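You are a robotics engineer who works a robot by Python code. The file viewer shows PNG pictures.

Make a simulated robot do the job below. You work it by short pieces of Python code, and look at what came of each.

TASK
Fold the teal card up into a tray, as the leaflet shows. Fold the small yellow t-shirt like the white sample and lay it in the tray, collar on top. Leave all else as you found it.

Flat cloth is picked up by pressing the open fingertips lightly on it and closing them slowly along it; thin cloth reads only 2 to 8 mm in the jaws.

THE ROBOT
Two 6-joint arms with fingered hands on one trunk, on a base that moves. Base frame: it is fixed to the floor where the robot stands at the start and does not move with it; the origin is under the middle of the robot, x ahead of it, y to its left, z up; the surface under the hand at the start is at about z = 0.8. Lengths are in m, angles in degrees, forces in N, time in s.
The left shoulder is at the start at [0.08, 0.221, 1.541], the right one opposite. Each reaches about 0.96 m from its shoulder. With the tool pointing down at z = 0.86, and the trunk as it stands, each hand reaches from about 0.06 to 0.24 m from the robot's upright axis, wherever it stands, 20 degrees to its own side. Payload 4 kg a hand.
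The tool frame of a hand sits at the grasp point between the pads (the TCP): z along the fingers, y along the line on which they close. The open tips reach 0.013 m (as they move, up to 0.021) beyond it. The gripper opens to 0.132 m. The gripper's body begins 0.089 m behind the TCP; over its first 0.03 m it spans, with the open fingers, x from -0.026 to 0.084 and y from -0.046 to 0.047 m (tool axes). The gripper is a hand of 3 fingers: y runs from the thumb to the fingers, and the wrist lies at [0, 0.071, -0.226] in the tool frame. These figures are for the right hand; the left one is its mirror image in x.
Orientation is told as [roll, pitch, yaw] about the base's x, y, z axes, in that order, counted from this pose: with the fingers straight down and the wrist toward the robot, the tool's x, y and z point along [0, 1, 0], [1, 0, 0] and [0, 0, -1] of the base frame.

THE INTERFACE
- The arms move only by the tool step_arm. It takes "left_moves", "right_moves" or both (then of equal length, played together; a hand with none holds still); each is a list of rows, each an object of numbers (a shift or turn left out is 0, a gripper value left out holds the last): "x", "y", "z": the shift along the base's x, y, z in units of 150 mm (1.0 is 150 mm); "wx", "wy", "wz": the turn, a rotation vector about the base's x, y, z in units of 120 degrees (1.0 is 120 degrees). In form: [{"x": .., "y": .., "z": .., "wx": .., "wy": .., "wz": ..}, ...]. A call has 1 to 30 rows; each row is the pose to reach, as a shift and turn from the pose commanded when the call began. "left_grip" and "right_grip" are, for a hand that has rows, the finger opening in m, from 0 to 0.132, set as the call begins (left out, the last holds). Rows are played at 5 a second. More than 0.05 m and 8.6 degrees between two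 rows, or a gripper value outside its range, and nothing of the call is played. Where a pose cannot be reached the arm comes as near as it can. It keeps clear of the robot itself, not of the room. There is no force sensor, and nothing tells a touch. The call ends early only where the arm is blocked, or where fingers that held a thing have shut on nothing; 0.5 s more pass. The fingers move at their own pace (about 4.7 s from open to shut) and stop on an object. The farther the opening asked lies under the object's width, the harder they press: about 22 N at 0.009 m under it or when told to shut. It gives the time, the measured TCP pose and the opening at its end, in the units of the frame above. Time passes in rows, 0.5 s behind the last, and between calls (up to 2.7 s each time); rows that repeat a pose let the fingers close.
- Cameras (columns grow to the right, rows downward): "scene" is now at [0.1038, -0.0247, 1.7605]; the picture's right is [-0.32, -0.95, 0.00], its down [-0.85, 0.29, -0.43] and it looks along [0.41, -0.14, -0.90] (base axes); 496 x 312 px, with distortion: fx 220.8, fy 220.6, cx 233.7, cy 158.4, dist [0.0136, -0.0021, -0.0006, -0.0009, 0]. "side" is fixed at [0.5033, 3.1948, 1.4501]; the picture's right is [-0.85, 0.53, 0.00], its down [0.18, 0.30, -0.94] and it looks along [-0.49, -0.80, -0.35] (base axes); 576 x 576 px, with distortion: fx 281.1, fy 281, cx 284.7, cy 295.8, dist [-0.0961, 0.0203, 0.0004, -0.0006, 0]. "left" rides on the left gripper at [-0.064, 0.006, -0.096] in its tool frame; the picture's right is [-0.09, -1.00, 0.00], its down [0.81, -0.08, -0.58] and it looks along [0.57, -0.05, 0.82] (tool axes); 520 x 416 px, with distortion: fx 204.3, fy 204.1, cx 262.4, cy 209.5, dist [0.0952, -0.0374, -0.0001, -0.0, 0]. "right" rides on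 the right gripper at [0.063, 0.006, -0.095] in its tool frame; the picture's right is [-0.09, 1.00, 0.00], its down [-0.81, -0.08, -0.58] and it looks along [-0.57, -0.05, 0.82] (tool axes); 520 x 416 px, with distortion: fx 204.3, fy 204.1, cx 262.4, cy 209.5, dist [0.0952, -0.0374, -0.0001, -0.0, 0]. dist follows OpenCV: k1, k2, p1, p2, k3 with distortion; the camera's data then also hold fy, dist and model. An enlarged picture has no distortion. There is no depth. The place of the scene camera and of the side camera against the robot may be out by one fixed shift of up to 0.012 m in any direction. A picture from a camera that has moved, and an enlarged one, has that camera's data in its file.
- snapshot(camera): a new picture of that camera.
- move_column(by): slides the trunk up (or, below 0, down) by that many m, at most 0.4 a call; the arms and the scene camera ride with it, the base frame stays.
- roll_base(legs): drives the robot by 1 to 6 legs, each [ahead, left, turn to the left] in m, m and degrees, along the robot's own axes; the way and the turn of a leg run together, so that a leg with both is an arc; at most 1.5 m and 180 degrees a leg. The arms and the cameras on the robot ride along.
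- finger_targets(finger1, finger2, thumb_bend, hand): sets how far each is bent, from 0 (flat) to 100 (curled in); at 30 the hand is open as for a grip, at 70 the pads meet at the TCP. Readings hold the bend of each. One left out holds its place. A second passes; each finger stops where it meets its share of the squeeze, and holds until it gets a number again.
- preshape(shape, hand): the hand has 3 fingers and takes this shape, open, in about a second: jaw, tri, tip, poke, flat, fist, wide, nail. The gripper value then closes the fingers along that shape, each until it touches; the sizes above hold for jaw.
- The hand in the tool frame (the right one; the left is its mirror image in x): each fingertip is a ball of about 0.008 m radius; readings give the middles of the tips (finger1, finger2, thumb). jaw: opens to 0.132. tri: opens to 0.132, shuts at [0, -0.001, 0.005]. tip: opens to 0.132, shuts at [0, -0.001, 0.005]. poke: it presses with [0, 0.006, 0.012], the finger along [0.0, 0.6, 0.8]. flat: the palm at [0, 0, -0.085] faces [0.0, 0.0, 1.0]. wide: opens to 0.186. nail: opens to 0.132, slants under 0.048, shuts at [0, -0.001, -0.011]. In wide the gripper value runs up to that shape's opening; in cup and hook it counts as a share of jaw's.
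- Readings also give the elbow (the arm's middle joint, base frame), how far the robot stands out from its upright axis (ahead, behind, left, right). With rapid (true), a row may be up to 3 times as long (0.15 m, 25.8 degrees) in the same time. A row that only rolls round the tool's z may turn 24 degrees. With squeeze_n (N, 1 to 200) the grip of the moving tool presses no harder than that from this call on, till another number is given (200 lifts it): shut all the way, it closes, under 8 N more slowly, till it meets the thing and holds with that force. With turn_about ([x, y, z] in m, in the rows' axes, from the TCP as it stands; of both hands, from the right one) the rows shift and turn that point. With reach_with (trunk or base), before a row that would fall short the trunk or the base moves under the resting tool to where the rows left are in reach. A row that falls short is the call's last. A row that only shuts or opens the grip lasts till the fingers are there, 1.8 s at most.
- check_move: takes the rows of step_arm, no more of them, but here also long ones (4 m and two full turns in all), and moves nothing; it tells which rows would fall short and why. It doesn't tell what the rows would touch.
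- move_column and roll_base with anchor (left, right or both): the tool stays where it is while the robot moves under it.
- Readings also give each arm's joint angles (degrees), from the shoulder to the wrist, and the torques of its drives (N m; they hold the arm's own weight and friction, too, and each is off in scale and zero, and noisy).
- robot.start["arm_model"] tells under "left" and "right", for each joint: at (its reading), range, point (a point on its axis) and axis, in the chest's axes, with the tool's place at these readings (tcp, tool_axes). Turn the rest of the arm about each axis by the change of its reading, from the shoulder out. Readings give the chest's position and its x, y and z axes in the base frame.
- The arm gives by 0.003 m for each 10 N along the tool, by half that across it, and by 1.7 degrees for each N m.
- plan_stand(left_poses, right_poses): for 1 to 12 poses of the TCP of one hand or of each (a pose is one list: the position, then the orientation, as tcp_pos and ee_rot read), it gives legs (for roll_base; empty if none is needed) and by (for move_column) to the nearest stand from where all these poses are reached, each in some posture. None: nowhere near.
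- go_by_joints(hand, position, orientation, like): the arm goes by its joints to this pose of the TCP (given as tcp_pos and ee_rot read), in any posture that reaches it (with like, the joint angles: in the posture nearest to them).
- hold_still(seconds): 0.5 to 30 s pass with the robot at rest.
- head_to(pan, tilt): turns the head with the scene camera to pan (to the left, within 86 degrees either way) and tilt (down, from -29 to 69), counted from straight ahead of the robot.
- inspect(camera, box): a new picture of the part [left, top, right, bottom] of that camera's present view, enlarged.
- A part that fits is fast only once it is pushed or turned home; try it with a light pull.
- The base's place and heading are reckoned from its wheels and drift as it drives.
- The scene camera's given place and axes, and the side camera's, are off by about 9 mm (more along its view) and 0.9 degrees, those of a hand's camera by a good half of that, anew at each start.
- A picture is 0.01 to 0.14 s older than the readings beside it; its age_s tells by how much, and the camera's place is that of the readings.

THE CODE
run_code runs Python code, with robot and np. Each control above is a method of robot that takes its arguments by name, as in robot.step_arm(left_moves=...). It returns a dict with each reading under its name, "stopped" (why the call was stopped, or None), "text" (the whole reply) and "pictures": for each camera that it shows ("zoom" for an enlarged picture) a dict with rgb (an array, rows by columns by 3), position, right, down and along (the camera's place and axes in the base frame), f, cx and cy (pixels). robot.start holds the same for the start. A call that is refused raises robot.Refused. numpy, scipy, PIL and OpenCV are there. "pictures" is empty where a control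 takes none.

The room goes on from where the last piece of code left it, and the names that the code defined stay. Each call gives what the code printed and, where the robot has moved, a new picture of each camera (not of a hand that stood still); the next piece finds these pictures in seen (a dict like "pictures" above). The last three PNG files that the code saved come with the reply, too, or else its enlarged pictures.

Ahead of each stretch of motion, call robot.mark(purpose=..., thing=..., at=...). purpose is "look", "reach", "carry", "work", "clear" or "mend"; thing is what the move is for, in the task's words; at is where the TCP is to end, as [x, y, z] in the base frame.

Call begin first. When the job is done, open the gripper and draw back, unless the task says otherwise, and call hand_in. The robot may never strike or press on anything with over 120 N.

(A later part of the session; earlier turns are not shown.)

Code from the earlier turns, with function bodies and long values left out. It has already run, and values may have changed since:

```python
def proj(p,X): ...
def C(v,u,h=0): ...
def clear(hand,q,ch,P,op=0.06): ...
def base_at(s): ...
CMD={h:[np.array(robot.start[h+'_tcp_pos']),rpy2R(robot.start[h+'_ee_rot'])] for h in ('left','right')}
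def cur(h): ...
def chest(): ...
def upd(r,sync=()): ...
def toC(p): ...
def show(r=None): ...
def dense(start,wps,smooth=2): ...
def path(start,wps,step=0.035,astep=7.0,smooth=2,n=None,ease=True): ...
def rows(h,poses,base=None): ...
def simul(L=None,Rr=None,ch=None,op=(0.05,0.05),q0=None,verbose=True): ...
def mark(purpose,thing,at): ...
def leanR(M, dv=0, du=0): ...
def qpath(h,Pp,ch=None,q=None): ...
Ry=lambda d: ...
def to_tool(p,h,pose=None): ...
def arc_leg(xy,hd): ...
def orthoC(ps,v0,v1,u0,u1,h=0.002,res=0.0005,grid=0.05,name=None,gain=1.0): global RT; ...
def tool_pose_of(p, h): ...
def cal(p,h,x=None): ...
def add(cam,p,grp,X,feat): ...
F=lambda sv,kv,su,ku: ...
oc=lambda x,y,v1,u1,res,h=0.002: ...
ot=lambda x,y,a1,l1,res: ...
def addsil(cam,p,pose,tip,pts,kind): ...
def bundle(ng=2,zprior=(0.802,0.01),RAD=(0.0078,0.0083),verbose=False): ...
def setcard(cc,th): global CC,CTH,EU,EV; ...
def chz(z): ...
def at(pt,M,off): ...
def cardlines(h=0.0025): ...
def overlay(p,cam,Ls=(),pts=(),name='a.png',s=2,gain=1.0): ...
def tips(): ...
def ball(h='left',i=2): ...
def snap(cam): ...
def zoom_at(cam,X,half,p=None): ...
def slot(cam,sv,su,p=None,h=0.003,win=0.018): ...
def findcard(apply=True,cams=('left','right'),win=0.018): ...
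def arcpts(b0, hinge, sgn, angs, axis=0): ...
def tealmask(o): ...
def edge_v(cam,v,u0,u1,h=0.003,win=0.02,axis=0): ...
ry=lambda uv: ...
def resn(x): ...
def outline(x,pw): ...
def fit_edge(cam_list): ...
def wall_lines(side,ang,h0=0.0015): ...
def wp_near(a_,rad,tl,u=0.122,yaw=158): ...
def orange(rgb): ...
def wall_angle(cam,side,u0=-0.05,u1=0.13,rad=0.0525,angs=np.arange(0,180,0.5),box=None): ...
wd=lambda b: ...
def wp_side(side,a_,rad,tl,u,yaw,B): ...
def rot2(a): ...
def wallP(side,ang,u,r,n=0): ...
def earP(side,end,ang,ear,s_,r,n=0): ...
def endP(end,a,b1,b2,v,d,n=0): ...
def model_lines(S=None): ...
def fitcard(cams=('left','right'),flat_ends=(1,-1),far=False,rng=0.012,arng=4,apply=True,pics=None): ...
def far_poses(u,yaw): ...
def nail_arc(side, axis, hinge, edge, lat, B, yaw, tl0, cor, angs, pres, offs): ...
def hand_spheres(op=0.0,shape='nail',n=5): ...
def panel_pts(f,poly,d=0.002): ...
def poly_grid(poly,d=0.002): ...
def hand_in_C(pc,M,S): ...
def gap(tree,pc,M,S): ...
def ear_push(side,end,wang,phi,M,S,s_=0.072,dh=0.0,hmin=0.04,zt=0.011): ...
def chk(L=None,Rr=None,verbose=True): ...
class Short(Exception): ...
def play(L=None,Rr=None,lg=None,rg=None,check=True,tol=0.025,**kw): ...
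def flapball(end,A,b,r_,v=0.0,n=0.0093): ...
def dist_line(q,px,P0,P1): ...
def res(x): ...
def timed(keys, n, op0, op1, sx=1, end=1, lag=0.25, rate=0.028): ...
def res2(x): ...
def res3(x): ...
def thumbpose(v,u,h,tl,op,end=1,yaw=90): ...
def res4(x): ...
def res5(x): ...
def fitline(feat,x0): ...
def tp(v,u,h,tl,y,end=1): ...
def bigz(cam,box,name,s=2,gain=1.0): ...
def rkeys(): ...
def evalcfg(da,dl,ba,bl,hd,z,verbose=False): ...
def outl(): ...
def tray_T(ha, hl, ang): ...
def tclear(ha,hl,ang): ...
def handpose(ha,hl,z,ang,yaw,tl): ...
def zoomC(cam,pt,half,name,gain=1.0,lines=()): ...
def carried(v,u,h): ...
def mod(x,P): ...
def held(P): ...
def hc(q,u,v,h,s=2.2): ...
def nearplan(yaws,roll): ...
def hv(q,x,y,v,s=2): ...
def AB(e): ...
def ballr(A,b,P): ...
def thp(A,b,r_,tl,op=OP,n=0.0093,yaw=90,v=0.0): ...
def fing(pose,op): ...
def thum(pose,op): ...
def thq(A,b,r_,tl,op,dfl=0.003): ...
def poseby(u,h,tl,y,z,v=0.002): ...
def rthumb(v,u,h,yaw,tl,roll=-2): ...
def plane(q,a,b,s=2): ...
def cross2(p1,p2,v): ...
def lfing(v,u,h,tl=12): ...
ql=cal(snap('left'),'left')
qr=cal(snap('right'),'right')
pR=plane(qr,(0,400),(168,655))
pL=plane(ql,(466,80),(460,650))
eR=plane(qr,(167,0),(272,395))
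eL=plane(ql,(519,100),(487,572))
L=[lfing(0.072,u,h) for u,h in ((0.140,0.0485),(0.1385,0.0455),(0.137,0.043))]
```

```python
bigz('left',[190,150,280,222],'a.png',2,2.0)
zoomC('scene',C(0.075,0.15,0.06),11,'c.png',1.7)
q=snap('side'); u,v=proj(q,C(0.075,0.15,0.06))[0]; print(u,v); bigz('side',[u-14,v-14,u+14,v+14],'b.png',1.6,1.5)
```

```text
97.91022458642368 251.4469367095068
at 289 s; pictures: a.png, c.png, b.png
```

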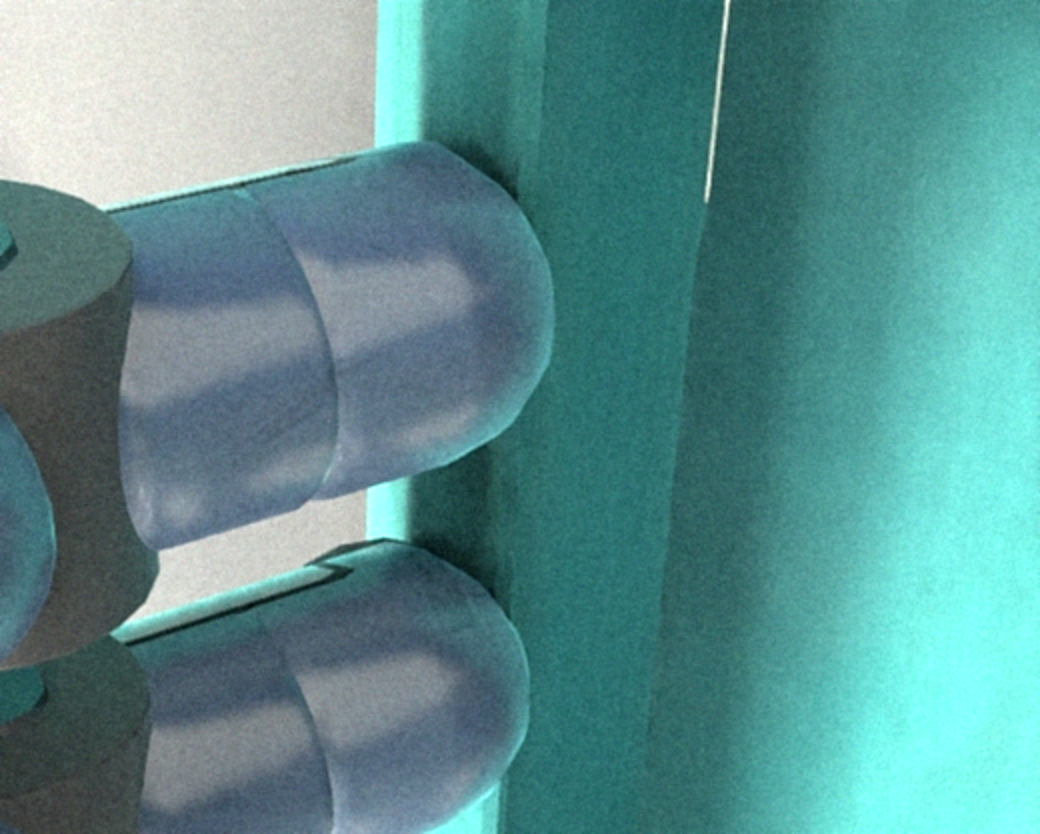

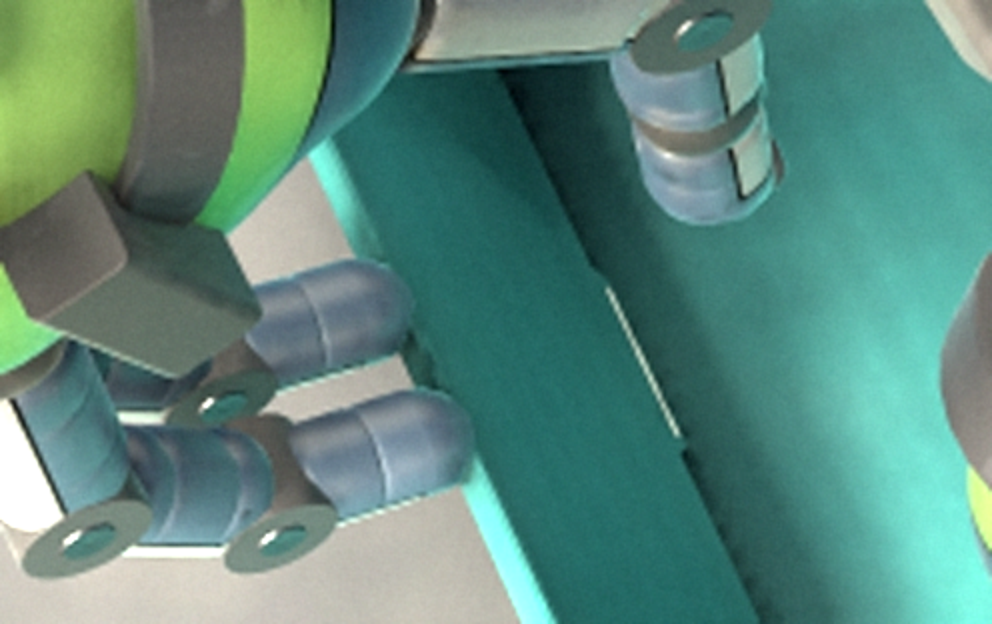

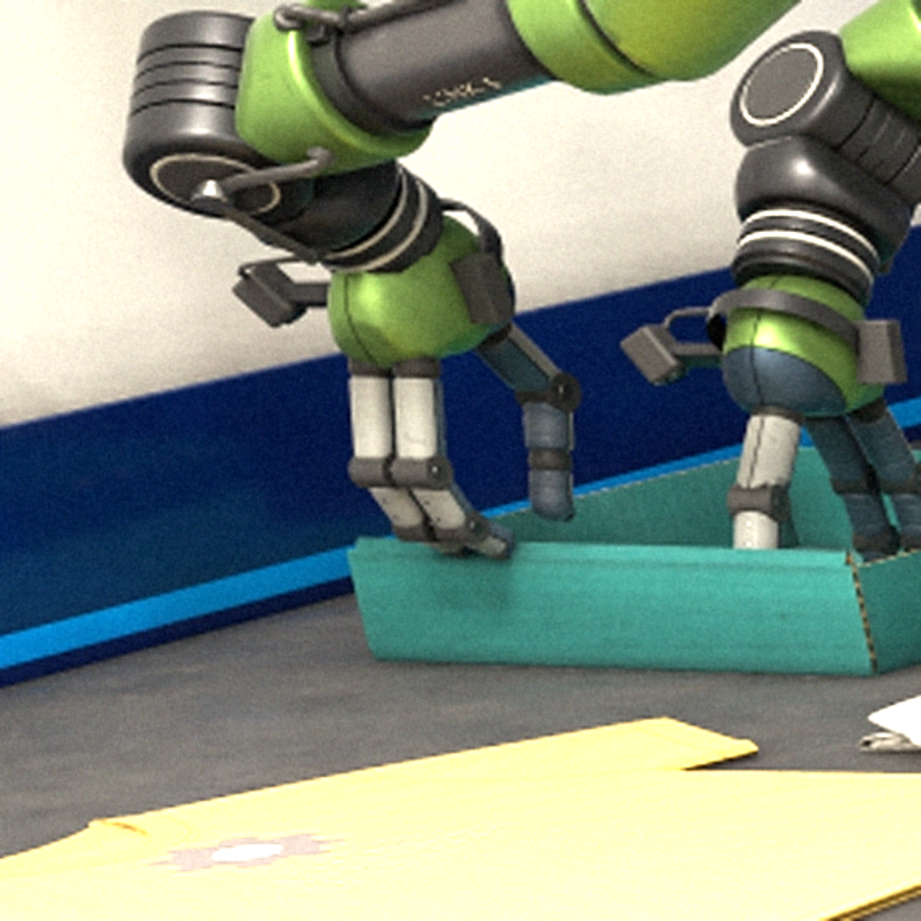

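```python
OP=0.036
Pa=lfing(0.072,0.155,0.073)
Pb=thumbpose(0.03,0.146,0.082,28,OP); Pc=thumbpose(0.02,0.151,0.075,30,OP)
L=path(CMD['left'],[Pa,Pb,Pc],step=0.014,smooth=1)
for P in L: print(thum(P,OP).round(3),fing(P,OP).round(3))
simul(L,[CMD['right']],op=(0.036,0.132))
mark('mend','teal card: top of the left end wall',L[-1][0])
r=play(L[:3],tol=0.035); r=play(L[3:],lg=OP)
tips(); print(ball('left',0).round(4),ball('left',2).round(4),ball('right',2).round(4))
overlay(snap('left'),'left',[],name='a.png',s=2,gain=1.5)
overlay(snap('right'),'right',[],name='b.png',s=2,gain=1.5)
bigz('side',[88,240,112,264],'c.png',1.6,1.5)
```

```text
[0.072 0.096 0.061] [0.072 0.148 0.049]
[0.072 0.101 0.069] [0.072 0.153 0.057]
[0.07  0.108 0.078] [0.07  0.159 0.065]
[0.062 0.118 0.083] [0.062 0.168 0.067]
[0.052 0.126 0.083] [0.052 0.176 0.064]
[0.043 0.135 0.083] [0.043 0.183 0.061]
[0.034 0.142 0.081] [0.034 0.189 0.057]
[0.026 0.148 0.079] [0.026 0.194 0.053]
[0.02  0.151 0.075] [0.02  0.196 0.048]
n 9 bad [('r', 0), ('r', 1), ('r', 2), ('r', 3), ('r', 4), ('r', 5), ('r', 6), ('r', 7), ('r', 8)] {'l-leaf': (0.179, 'elb', 0), 'l-board': (0.127, 'cam', 0), 'r-leaf': (0.064, 'fore', 0), 'r-board': (0.23, 'cam', 0), 'arms': (0.016, 't/cam', 0)} maxjump {'left': 5, 'right': 17} end q {'left': array([ 31.,  10.,  56.,  65., -96.,  62.]), 'right': array([-31.,  36.,  12.,  59., -60.,  57.])}
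left C [0.0706 0.1357 0.0755] err mm [ 0.8  0.5 -0.1] rot err 0.4 open 0.0387 bend [63.0, 63.0, 56.0] q [17.6, 10.7, 0.0, 65.5, 53.0, -83.4, 77.6]
right C [-0.0245  0.0473  0.0211] err mm [ 5.1 -2.4  7.1] rot err 3.4 open 0.1315 bend [30.0, 30.0, 30.0] q [-33.0, 28.6, 0.0, 30.2, 51.5, -63.2, 69.9]
stopped None chest z 1.5602 t 290.9
left C [0.0216 0.1764 0.0652] err mm [ 1.6 -0.   0.2] rot err 0.2 open 0.0352 bend [59.0, 59.0, 59.0] q [32.0, 9.4, 0.0, 57.0, 65.0, -96.3, 62.1]
right C [-0.0245  0.0476  0.021 ] err mm [ 5.1 -2.2  7. ] rot err 3.3 open 0.1309 bend [30.0, 30.0, 31.0] q [-33.0, 28.7, 0.0, 30.1, 51.6, -63.1, 69.8]
stopped None chest z 1.5602 t 292.6
tips L [[-0.0116, 0.0263, 0.0052], [0.0123, 0.0259, 0.0063], [0.0005, -0.0267, 0.0036]] R [[0.0127, 0.0737, 0.0047], [-0.012, 0.0744, 0.0046], [0.0001, -0.0751, 0.0037]]
tq [1.39, 9.98, 1.11, 5.64, 1.26, -0.36, -0.34] [-1.93, 9.35, -0.22, 1.21, 0.98, 1.14, -1.25]
[0.0331 0.1966 0.0475] [0.0211 0.1515 0.0755] [-0.0389  0.1213  0.0237]
at 293 s; pictures: scene, left, side, a.png, b.png, c.png
```

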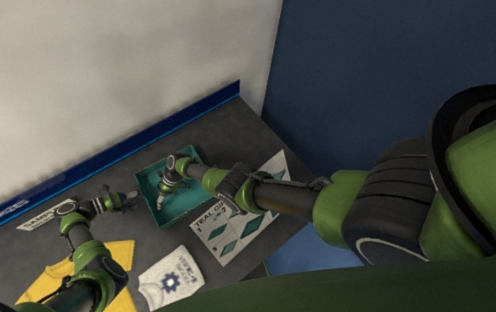

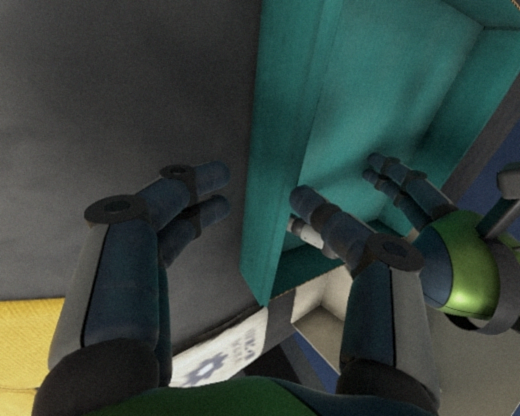

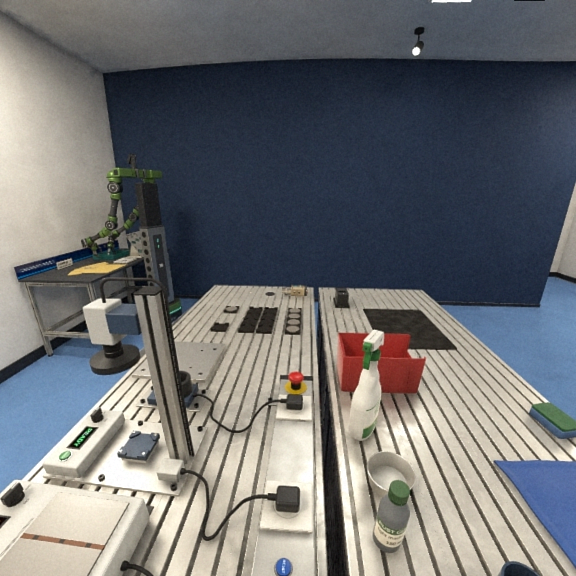

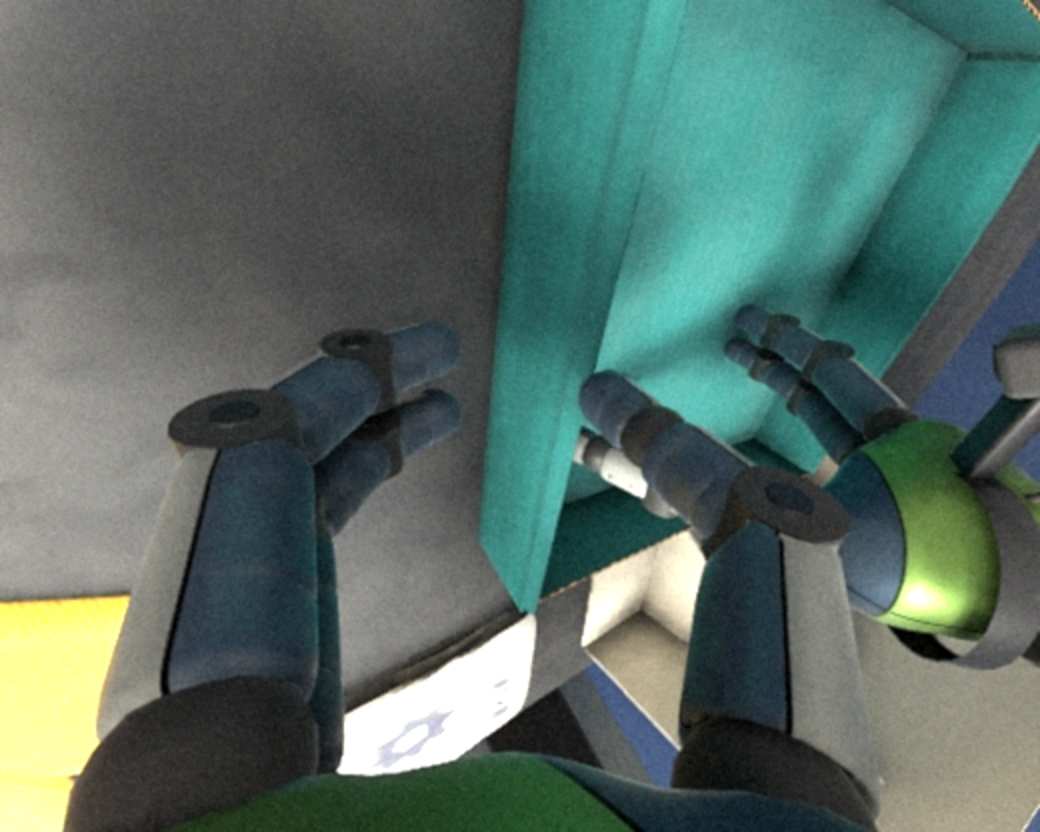

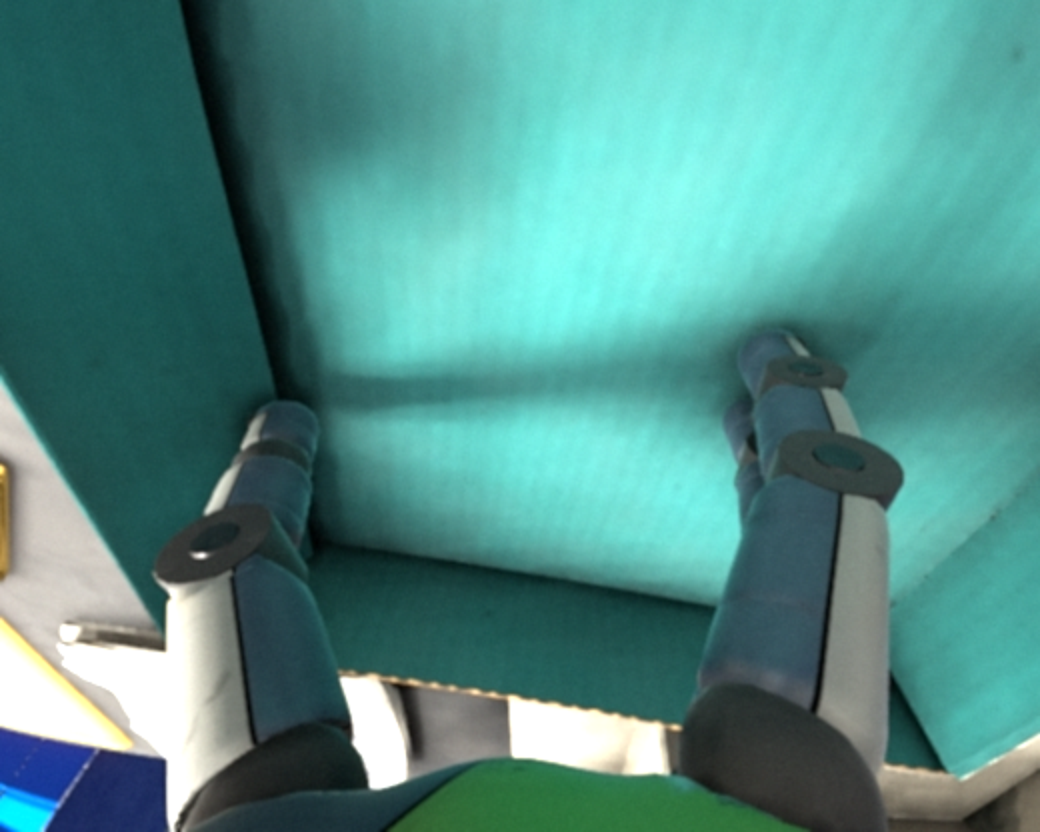

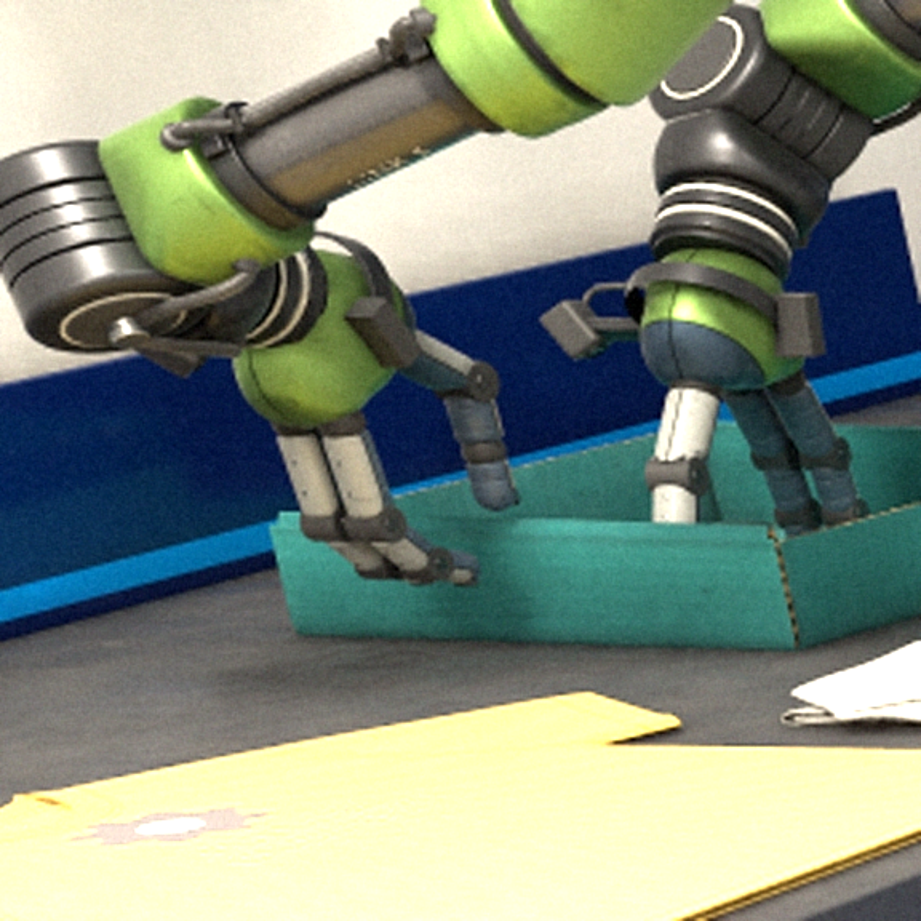

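```python
ql=cal(snap('left'),'left'); qr=cal(snap('right'),'right')
pR=plane(qr,(0,372),(165,632)); pL=plane(ql,(643,170),(538,605))
print('peak',cross2(pR,pL,0.02),cross2(pR,pL,-0.1))
print('outer wall foot',hc(ql,510,150,0.0,2),hc(ql,496,350,0.0,2),hc(ql,481,540,0.0,2))
bL=plane(ql,(600,190),(527,585)); n,d=bL; print('B1 at h=.055, v=.02',(d-n[0]*0.02-n[2]*0.055)/n[1])
n,d=pL; print('peak by left cam at h=.0605',(d-n[0]*0.02-n[2]*0.0605)/n[1])
bigz('left',[260,140,360,220],'a.png',2,1.6)
```

```text
peak [0.02   0.1479 0.0605] [-0.1     0.152   0.0604]
outer wall foot [0.0794 0.1508 0.    ] [0.005  0.1524 0.    ] [-0.1269  0.1556  0.    ]
B1 at h=.055, v=.02 0.15489182909536262
peak by left cam at h=.0605 0.14794759393763715
at 293 s; pictures: a.png
```

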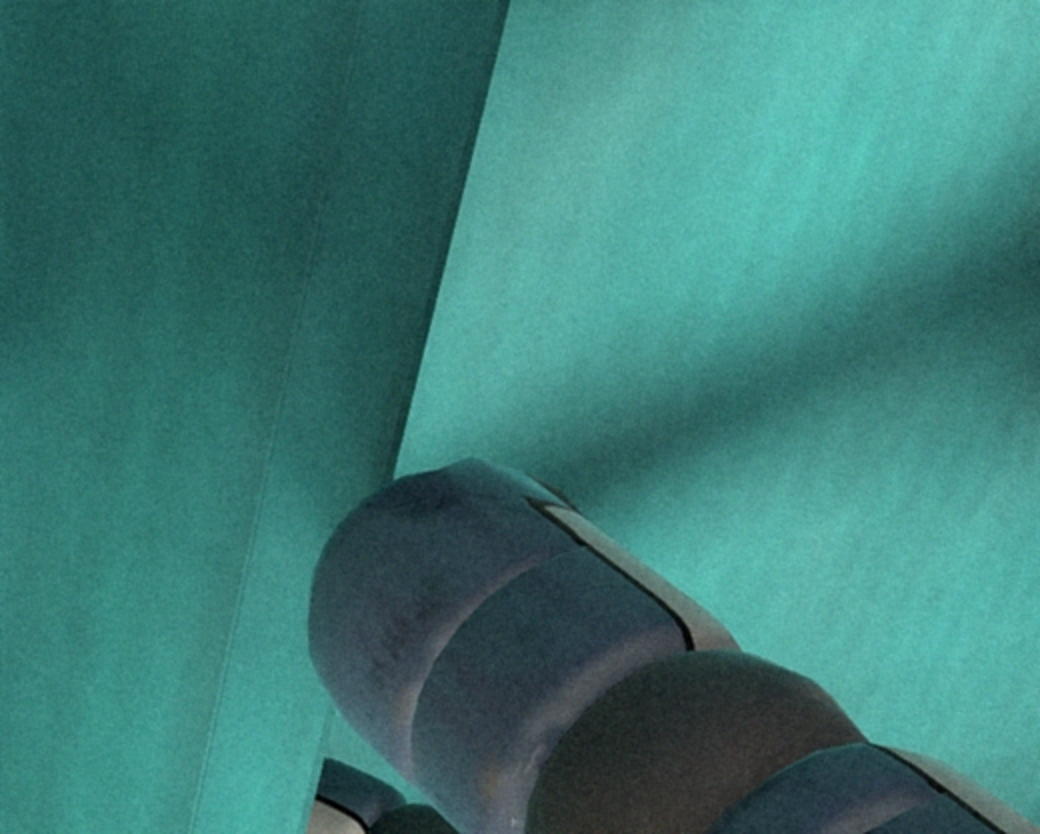

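```python
L=[thumbpose(0.02,u,h,30,OP) for u,h in ((0.150,0.070),(0.149,0.066),(0.1465,0.061),(0.144,0.056),(0.1415,0.0515),(0.140,0.048))]
mark('work','teal card: top of the left end wall',L[-1][0])
r=play(L,tol=0.035)
tips(); print(ball('left',0).round(4),ball('left',2).round(4),ball('right',2).round(4))
overlay(snap('right'),'right',[],name='b.png',s=2,gain=1.5)
bigz('side',[88,240,112,264],'c.png',1.6,1.5)
zoomC('scene',C(-0.11,0.13,0.03),13,'a.png',1.7)
```

```text
left C [0.0226 0.1717 0.0518] err mm [ 2.6  6.3 13.8] rot err 2.3 open 0.0368 bend [59.0, 59.0, 58.0] q [31.8, 12.4, 0.0, 48.8, 66.4, -95.1, 57.0]
right C [-0.0256  0.0485  0.0206] err mm [ 3.9 -1.3  6.6] rot err 3.3 open 0.1315 bend [29.0, 29.0, 30.0] q [-33.0, 29.1, 0.0, 28.9, 51.7, -62.8, 68.7]
stopped None chest z 1.5603 t 294.5
tips L [[-0.0116, 0.0263, 0.0052], [0.0123, 0.0259, 0.0063], [-0.0002, -0.0296, 0.0035]] R [[0.0124, 0.0749, 0.0051], [-0.0123, 0.0755, 0.0053], [0.0001, -0.0758, 0.0028]]
tq [-3.76, -0.33, 1.27, -1.67, -3.27, 3.36, -0.49] [-2.57, 8.05, -0.33, 1.05, 1.51, -0.14, -0.53]
[0.0344 0.1912 0.0335] [0.0227 0.1448 0.0646] [-0.0408  0.1227  0.024 ]
at 295 s; pictures: scene, left, side, b.png, c.png, a.png
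```

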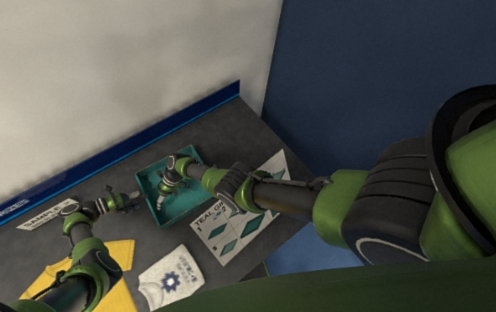

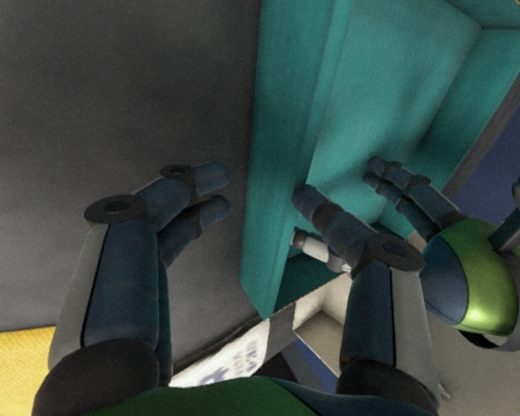

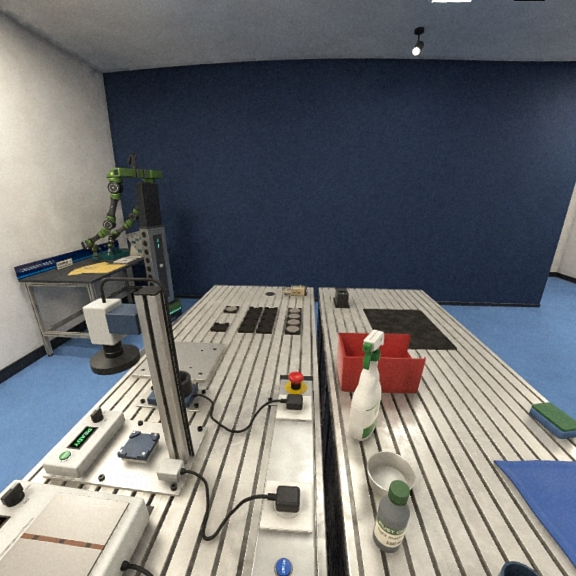

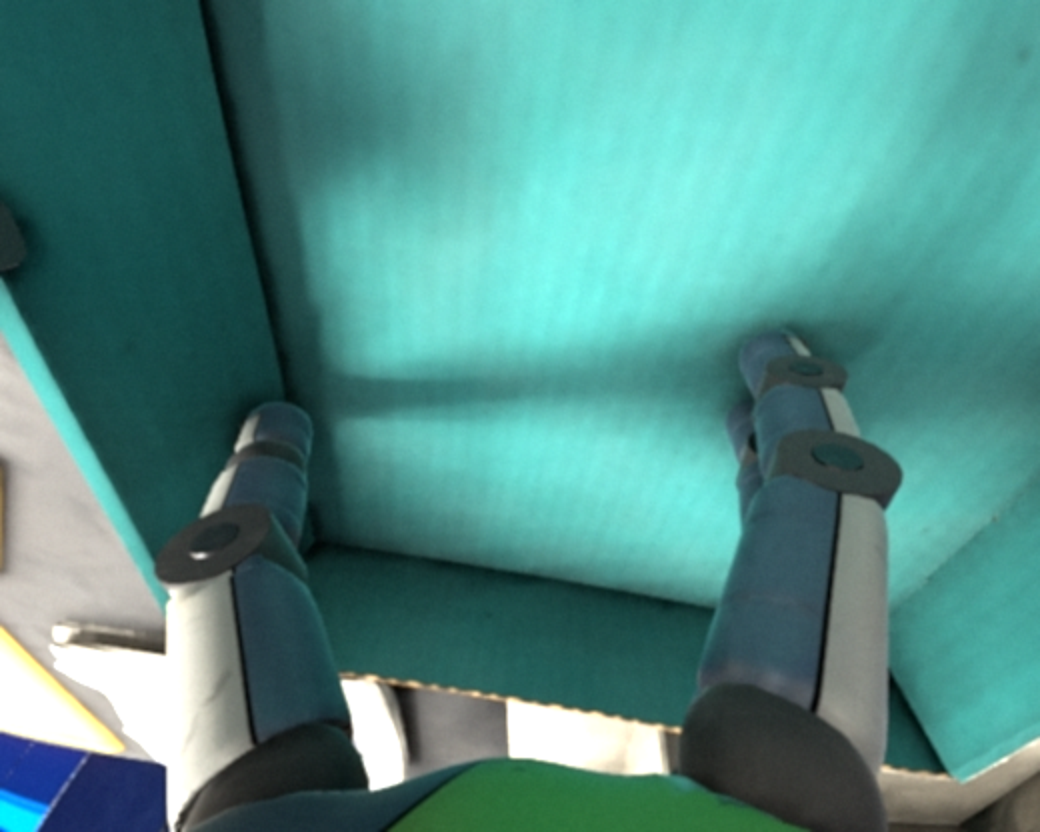

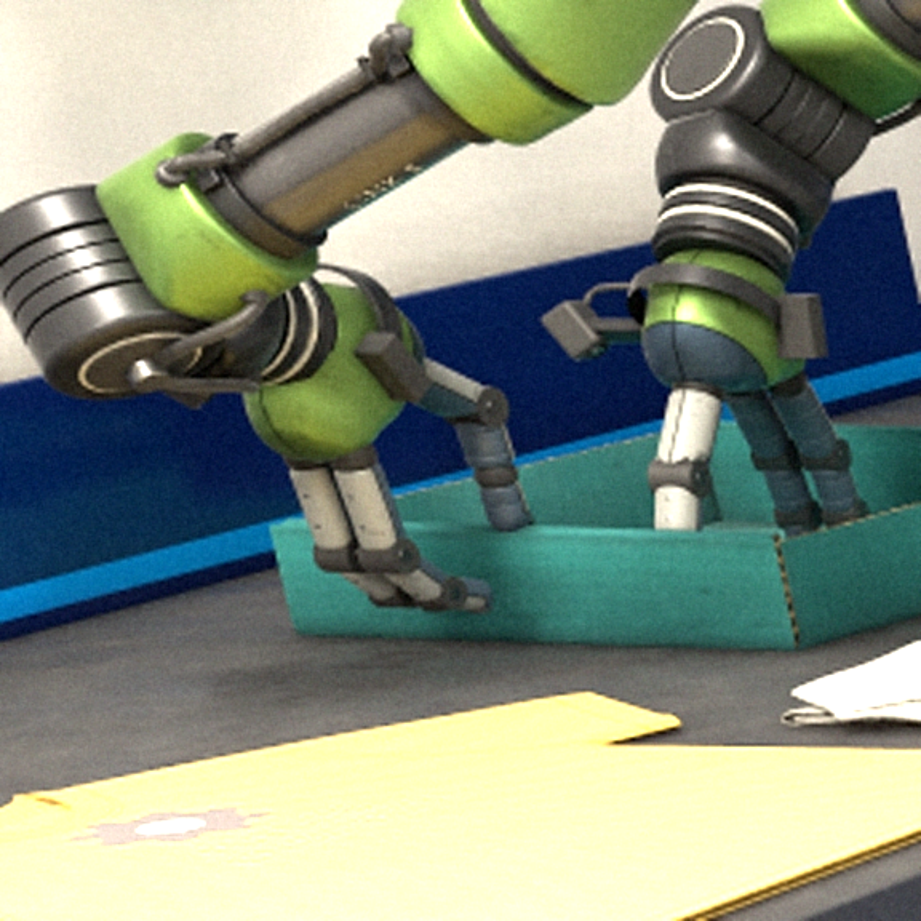

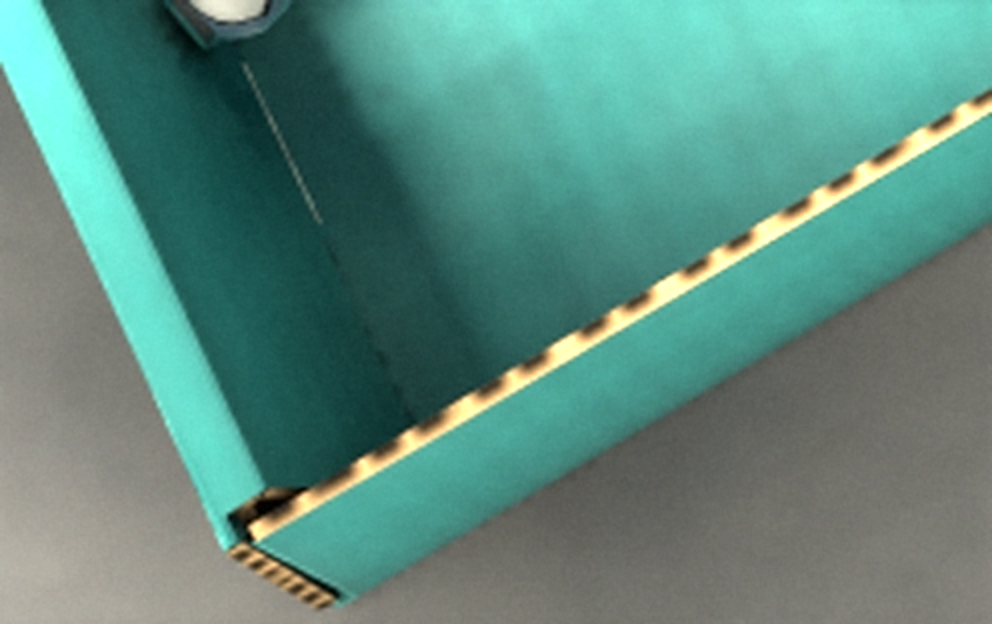

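```python
mark('work','teal card: left inner wall',CMD['right'][0])
r=upd(robot.finger_targets(thumb_bend=19,hand='right')); show(r)
tips(); print(ball('left',0).round(4),ball('left',2).round(4),ball('right',2).round(4))
overlay(snap('right'),'right',[],name='b.png',s=2,gain=1.5)
zoomC('scene',C(0.0,0.13,0.03),35,'c.png',1.5)
zoomC('scene',C(-0.09,0.13,0.03),15,'a.png',1.7)
```

```text
left C [0.0227 0.1701 0.0517] err mm [ 2.7  4.7 13.7] rot err 2.2 open 0.0352 bend [59.0, 59.0, 59.0] q [31.7, 12.3, 0.0, 48.9, 66.4, -94.9, 57.1]
right C [-0.0257  0.0486  0.021 ] err mm [ 3.9 -1.2  7. ] rot err 2.8 open 0.1382 bend [29.0, 29.0, 28.0] q [-32.9, 29.1, 0.0, 29.0, 52.2, -63.0, 68.3]
stopped None chest z 1.5603 t 296.0
tips L [[-0.0116, 0.0263, 0.0052], [0.0123, 0.0259, 0.0063], [0.0007, -0.0279, 0.0045]] R [[0.0124, 0.0749, 0.0051], [-0.0123, 0.0755, 0.0053], [-0.0007, -0.0782, 0.0034]]
tq [-1.56, -0.4, 1.72, -1.61, -3.75, 3.5, -0.31] [-1.7, 7.62, -0.24, 0.62, 1.23, 0.02, -0.46]
[0.0345 0.1896 0.0334] [0.0219 0.1441 0.0627] [-0.0422  0.125   0.0247]
at 296 s; pictures: scene, right, side, b.png, c.png, a.png
```

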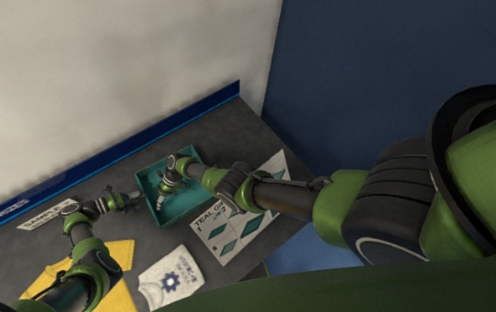

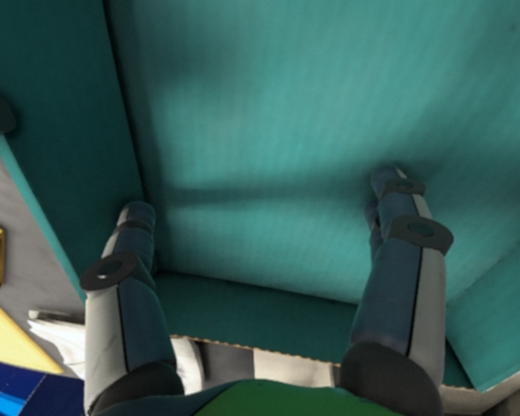

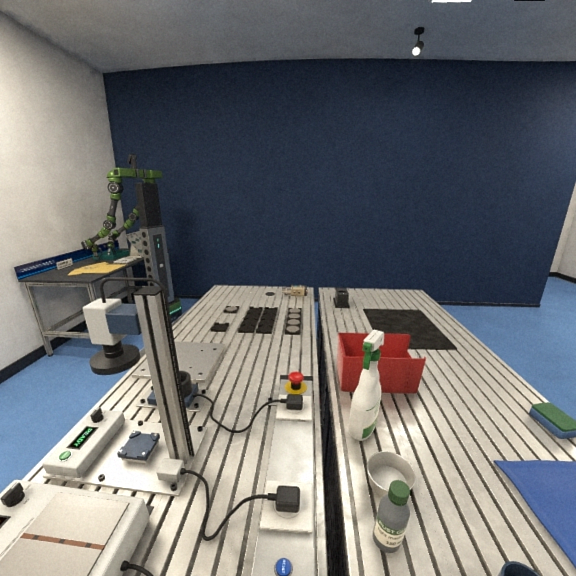

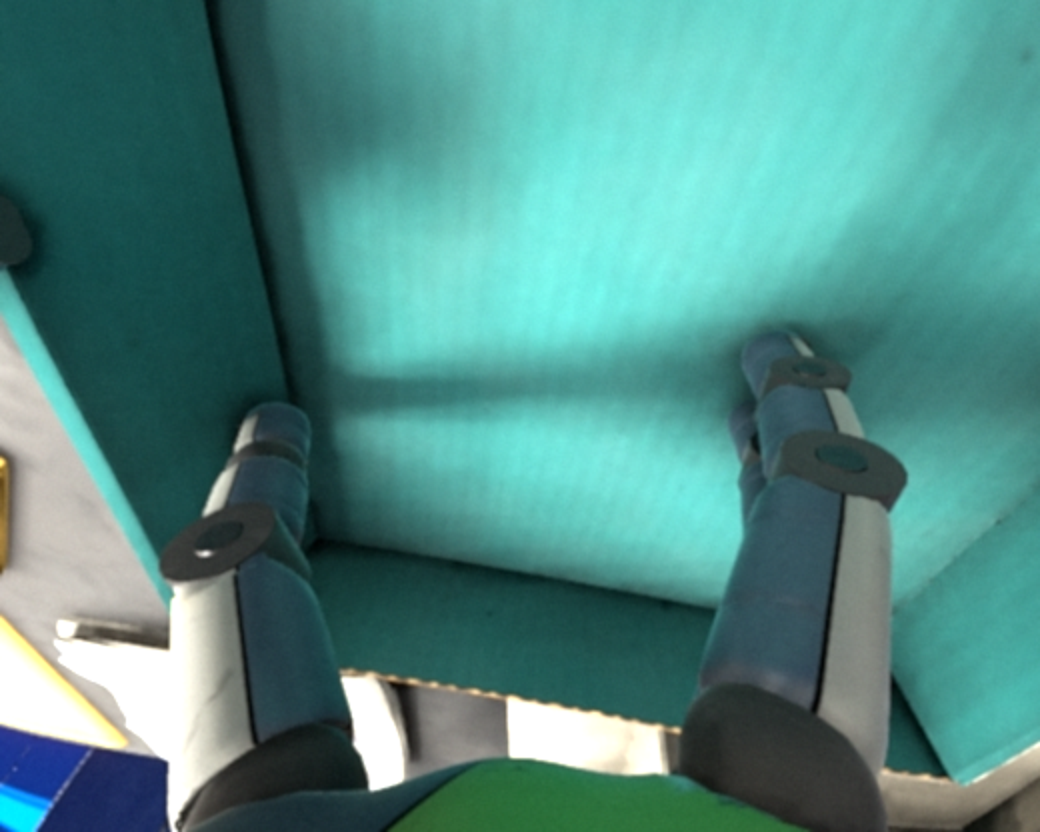

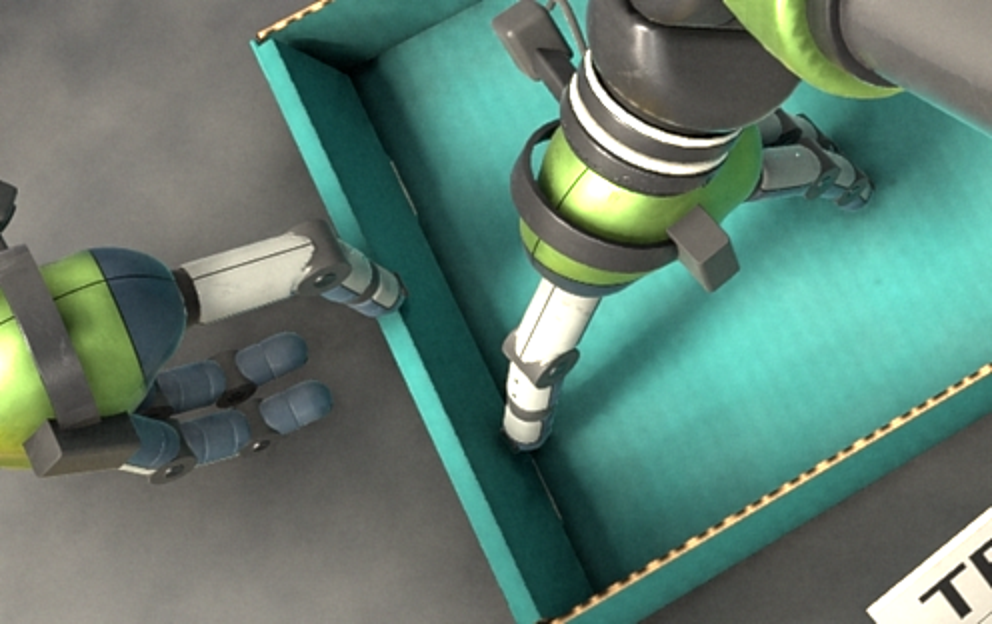

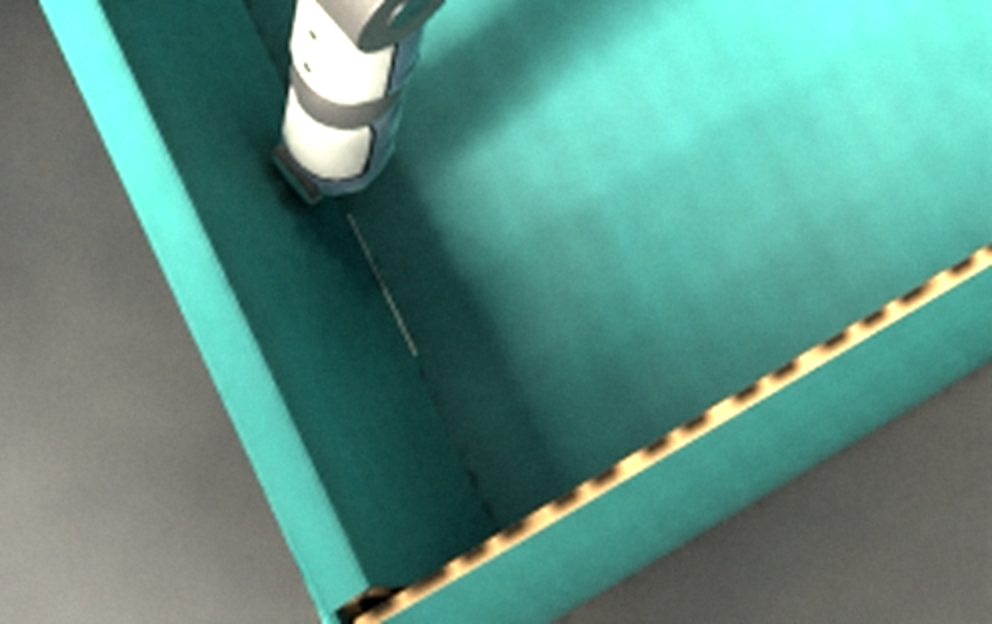

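```python
L=[thumbpose(0.02,u,h,30,OP) for u,h in ((0.142,0.054),(0.144,0.059),(0.145,0.062))]
r=play(L,tol=0.035)
r=upd(robot.finger_targets(thumb_bend=18,hand='right')); show(r)
tips(); print(ball('left',0).round(4),ball('left',2).round(4),ball('right',2).round(4))
overlay(snap('right'),'right',[],name='b.png',s=2,gain=1.5)
zoomC('scene',C(0.0,0.13,0.03),35,'c.png',1.5)
zoomC('scene',C(-0.10,0.13,0.03),15,'a.png',1.7)
```

```text
left C [0.0221 0.1715 0.055 ] err mm [2.1 1.1 3. ] rot err 0.6 open 0.033 bend [59.0, 59.0, 60.0] q [31.4, 10.6, 0.0, 53.0, 65.5, -94.9, 59.8]
right C [-0.025   0.0488  0.0197] err mm [ 4.6 -0.9  5.7] rot err 3.7 open 0.1472 bend [29.0, 29.0, 14.0] q [-33.3, 28.8, 0.0, 29.7, 51.2, -62.7, 69.7]
stopped None chest z 1.5601 t 297.2
left C [0.0221 0.1715 0.0545] err mm [2.1 1.2 2.5] rot err 0.5 open 0.0346 bend [59.0, 59.0, 59.0] q [31.3, 10.6, 0.0, 53.1, 65.5, -94.7, 59.9]
right C [-0.0253  0.0503  0.0198] err mm [4.3 0.5 5.8] rot err 3.2 open 0.1472 bend [28.0, 27.0, 27.0] q [-33.3, 28.8, 0.0, 29.5, 51.8, -62.7, 69.2]
stopped None chest z 1.5602 t 298.1
tips L [[-0.0116, 0.0263, 0.0052], [0.0123, 0.0259, 0.0063], [0.0009, -0.0271, 0.0033]] R [[0.0117, 0.0774, 0.0037], [-0.0123, 0.0771, 0.0037], [-0.0001, -0.0846, -0.0008]]
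tq [1.52, 7.31, 0.8, 4.04, -0.16, 0.36, -0.07] [2.19, 9.56, -0.22, 1.14, 0.05, 0.98, -1.03]
[0.0336 0.1916 0.0367] [0.0213 0.1465 0.0654] [-0.0421  0.1328  0.0278]
at 298 s; pictures: scene, right, side, b.png, c.png, a.png
```

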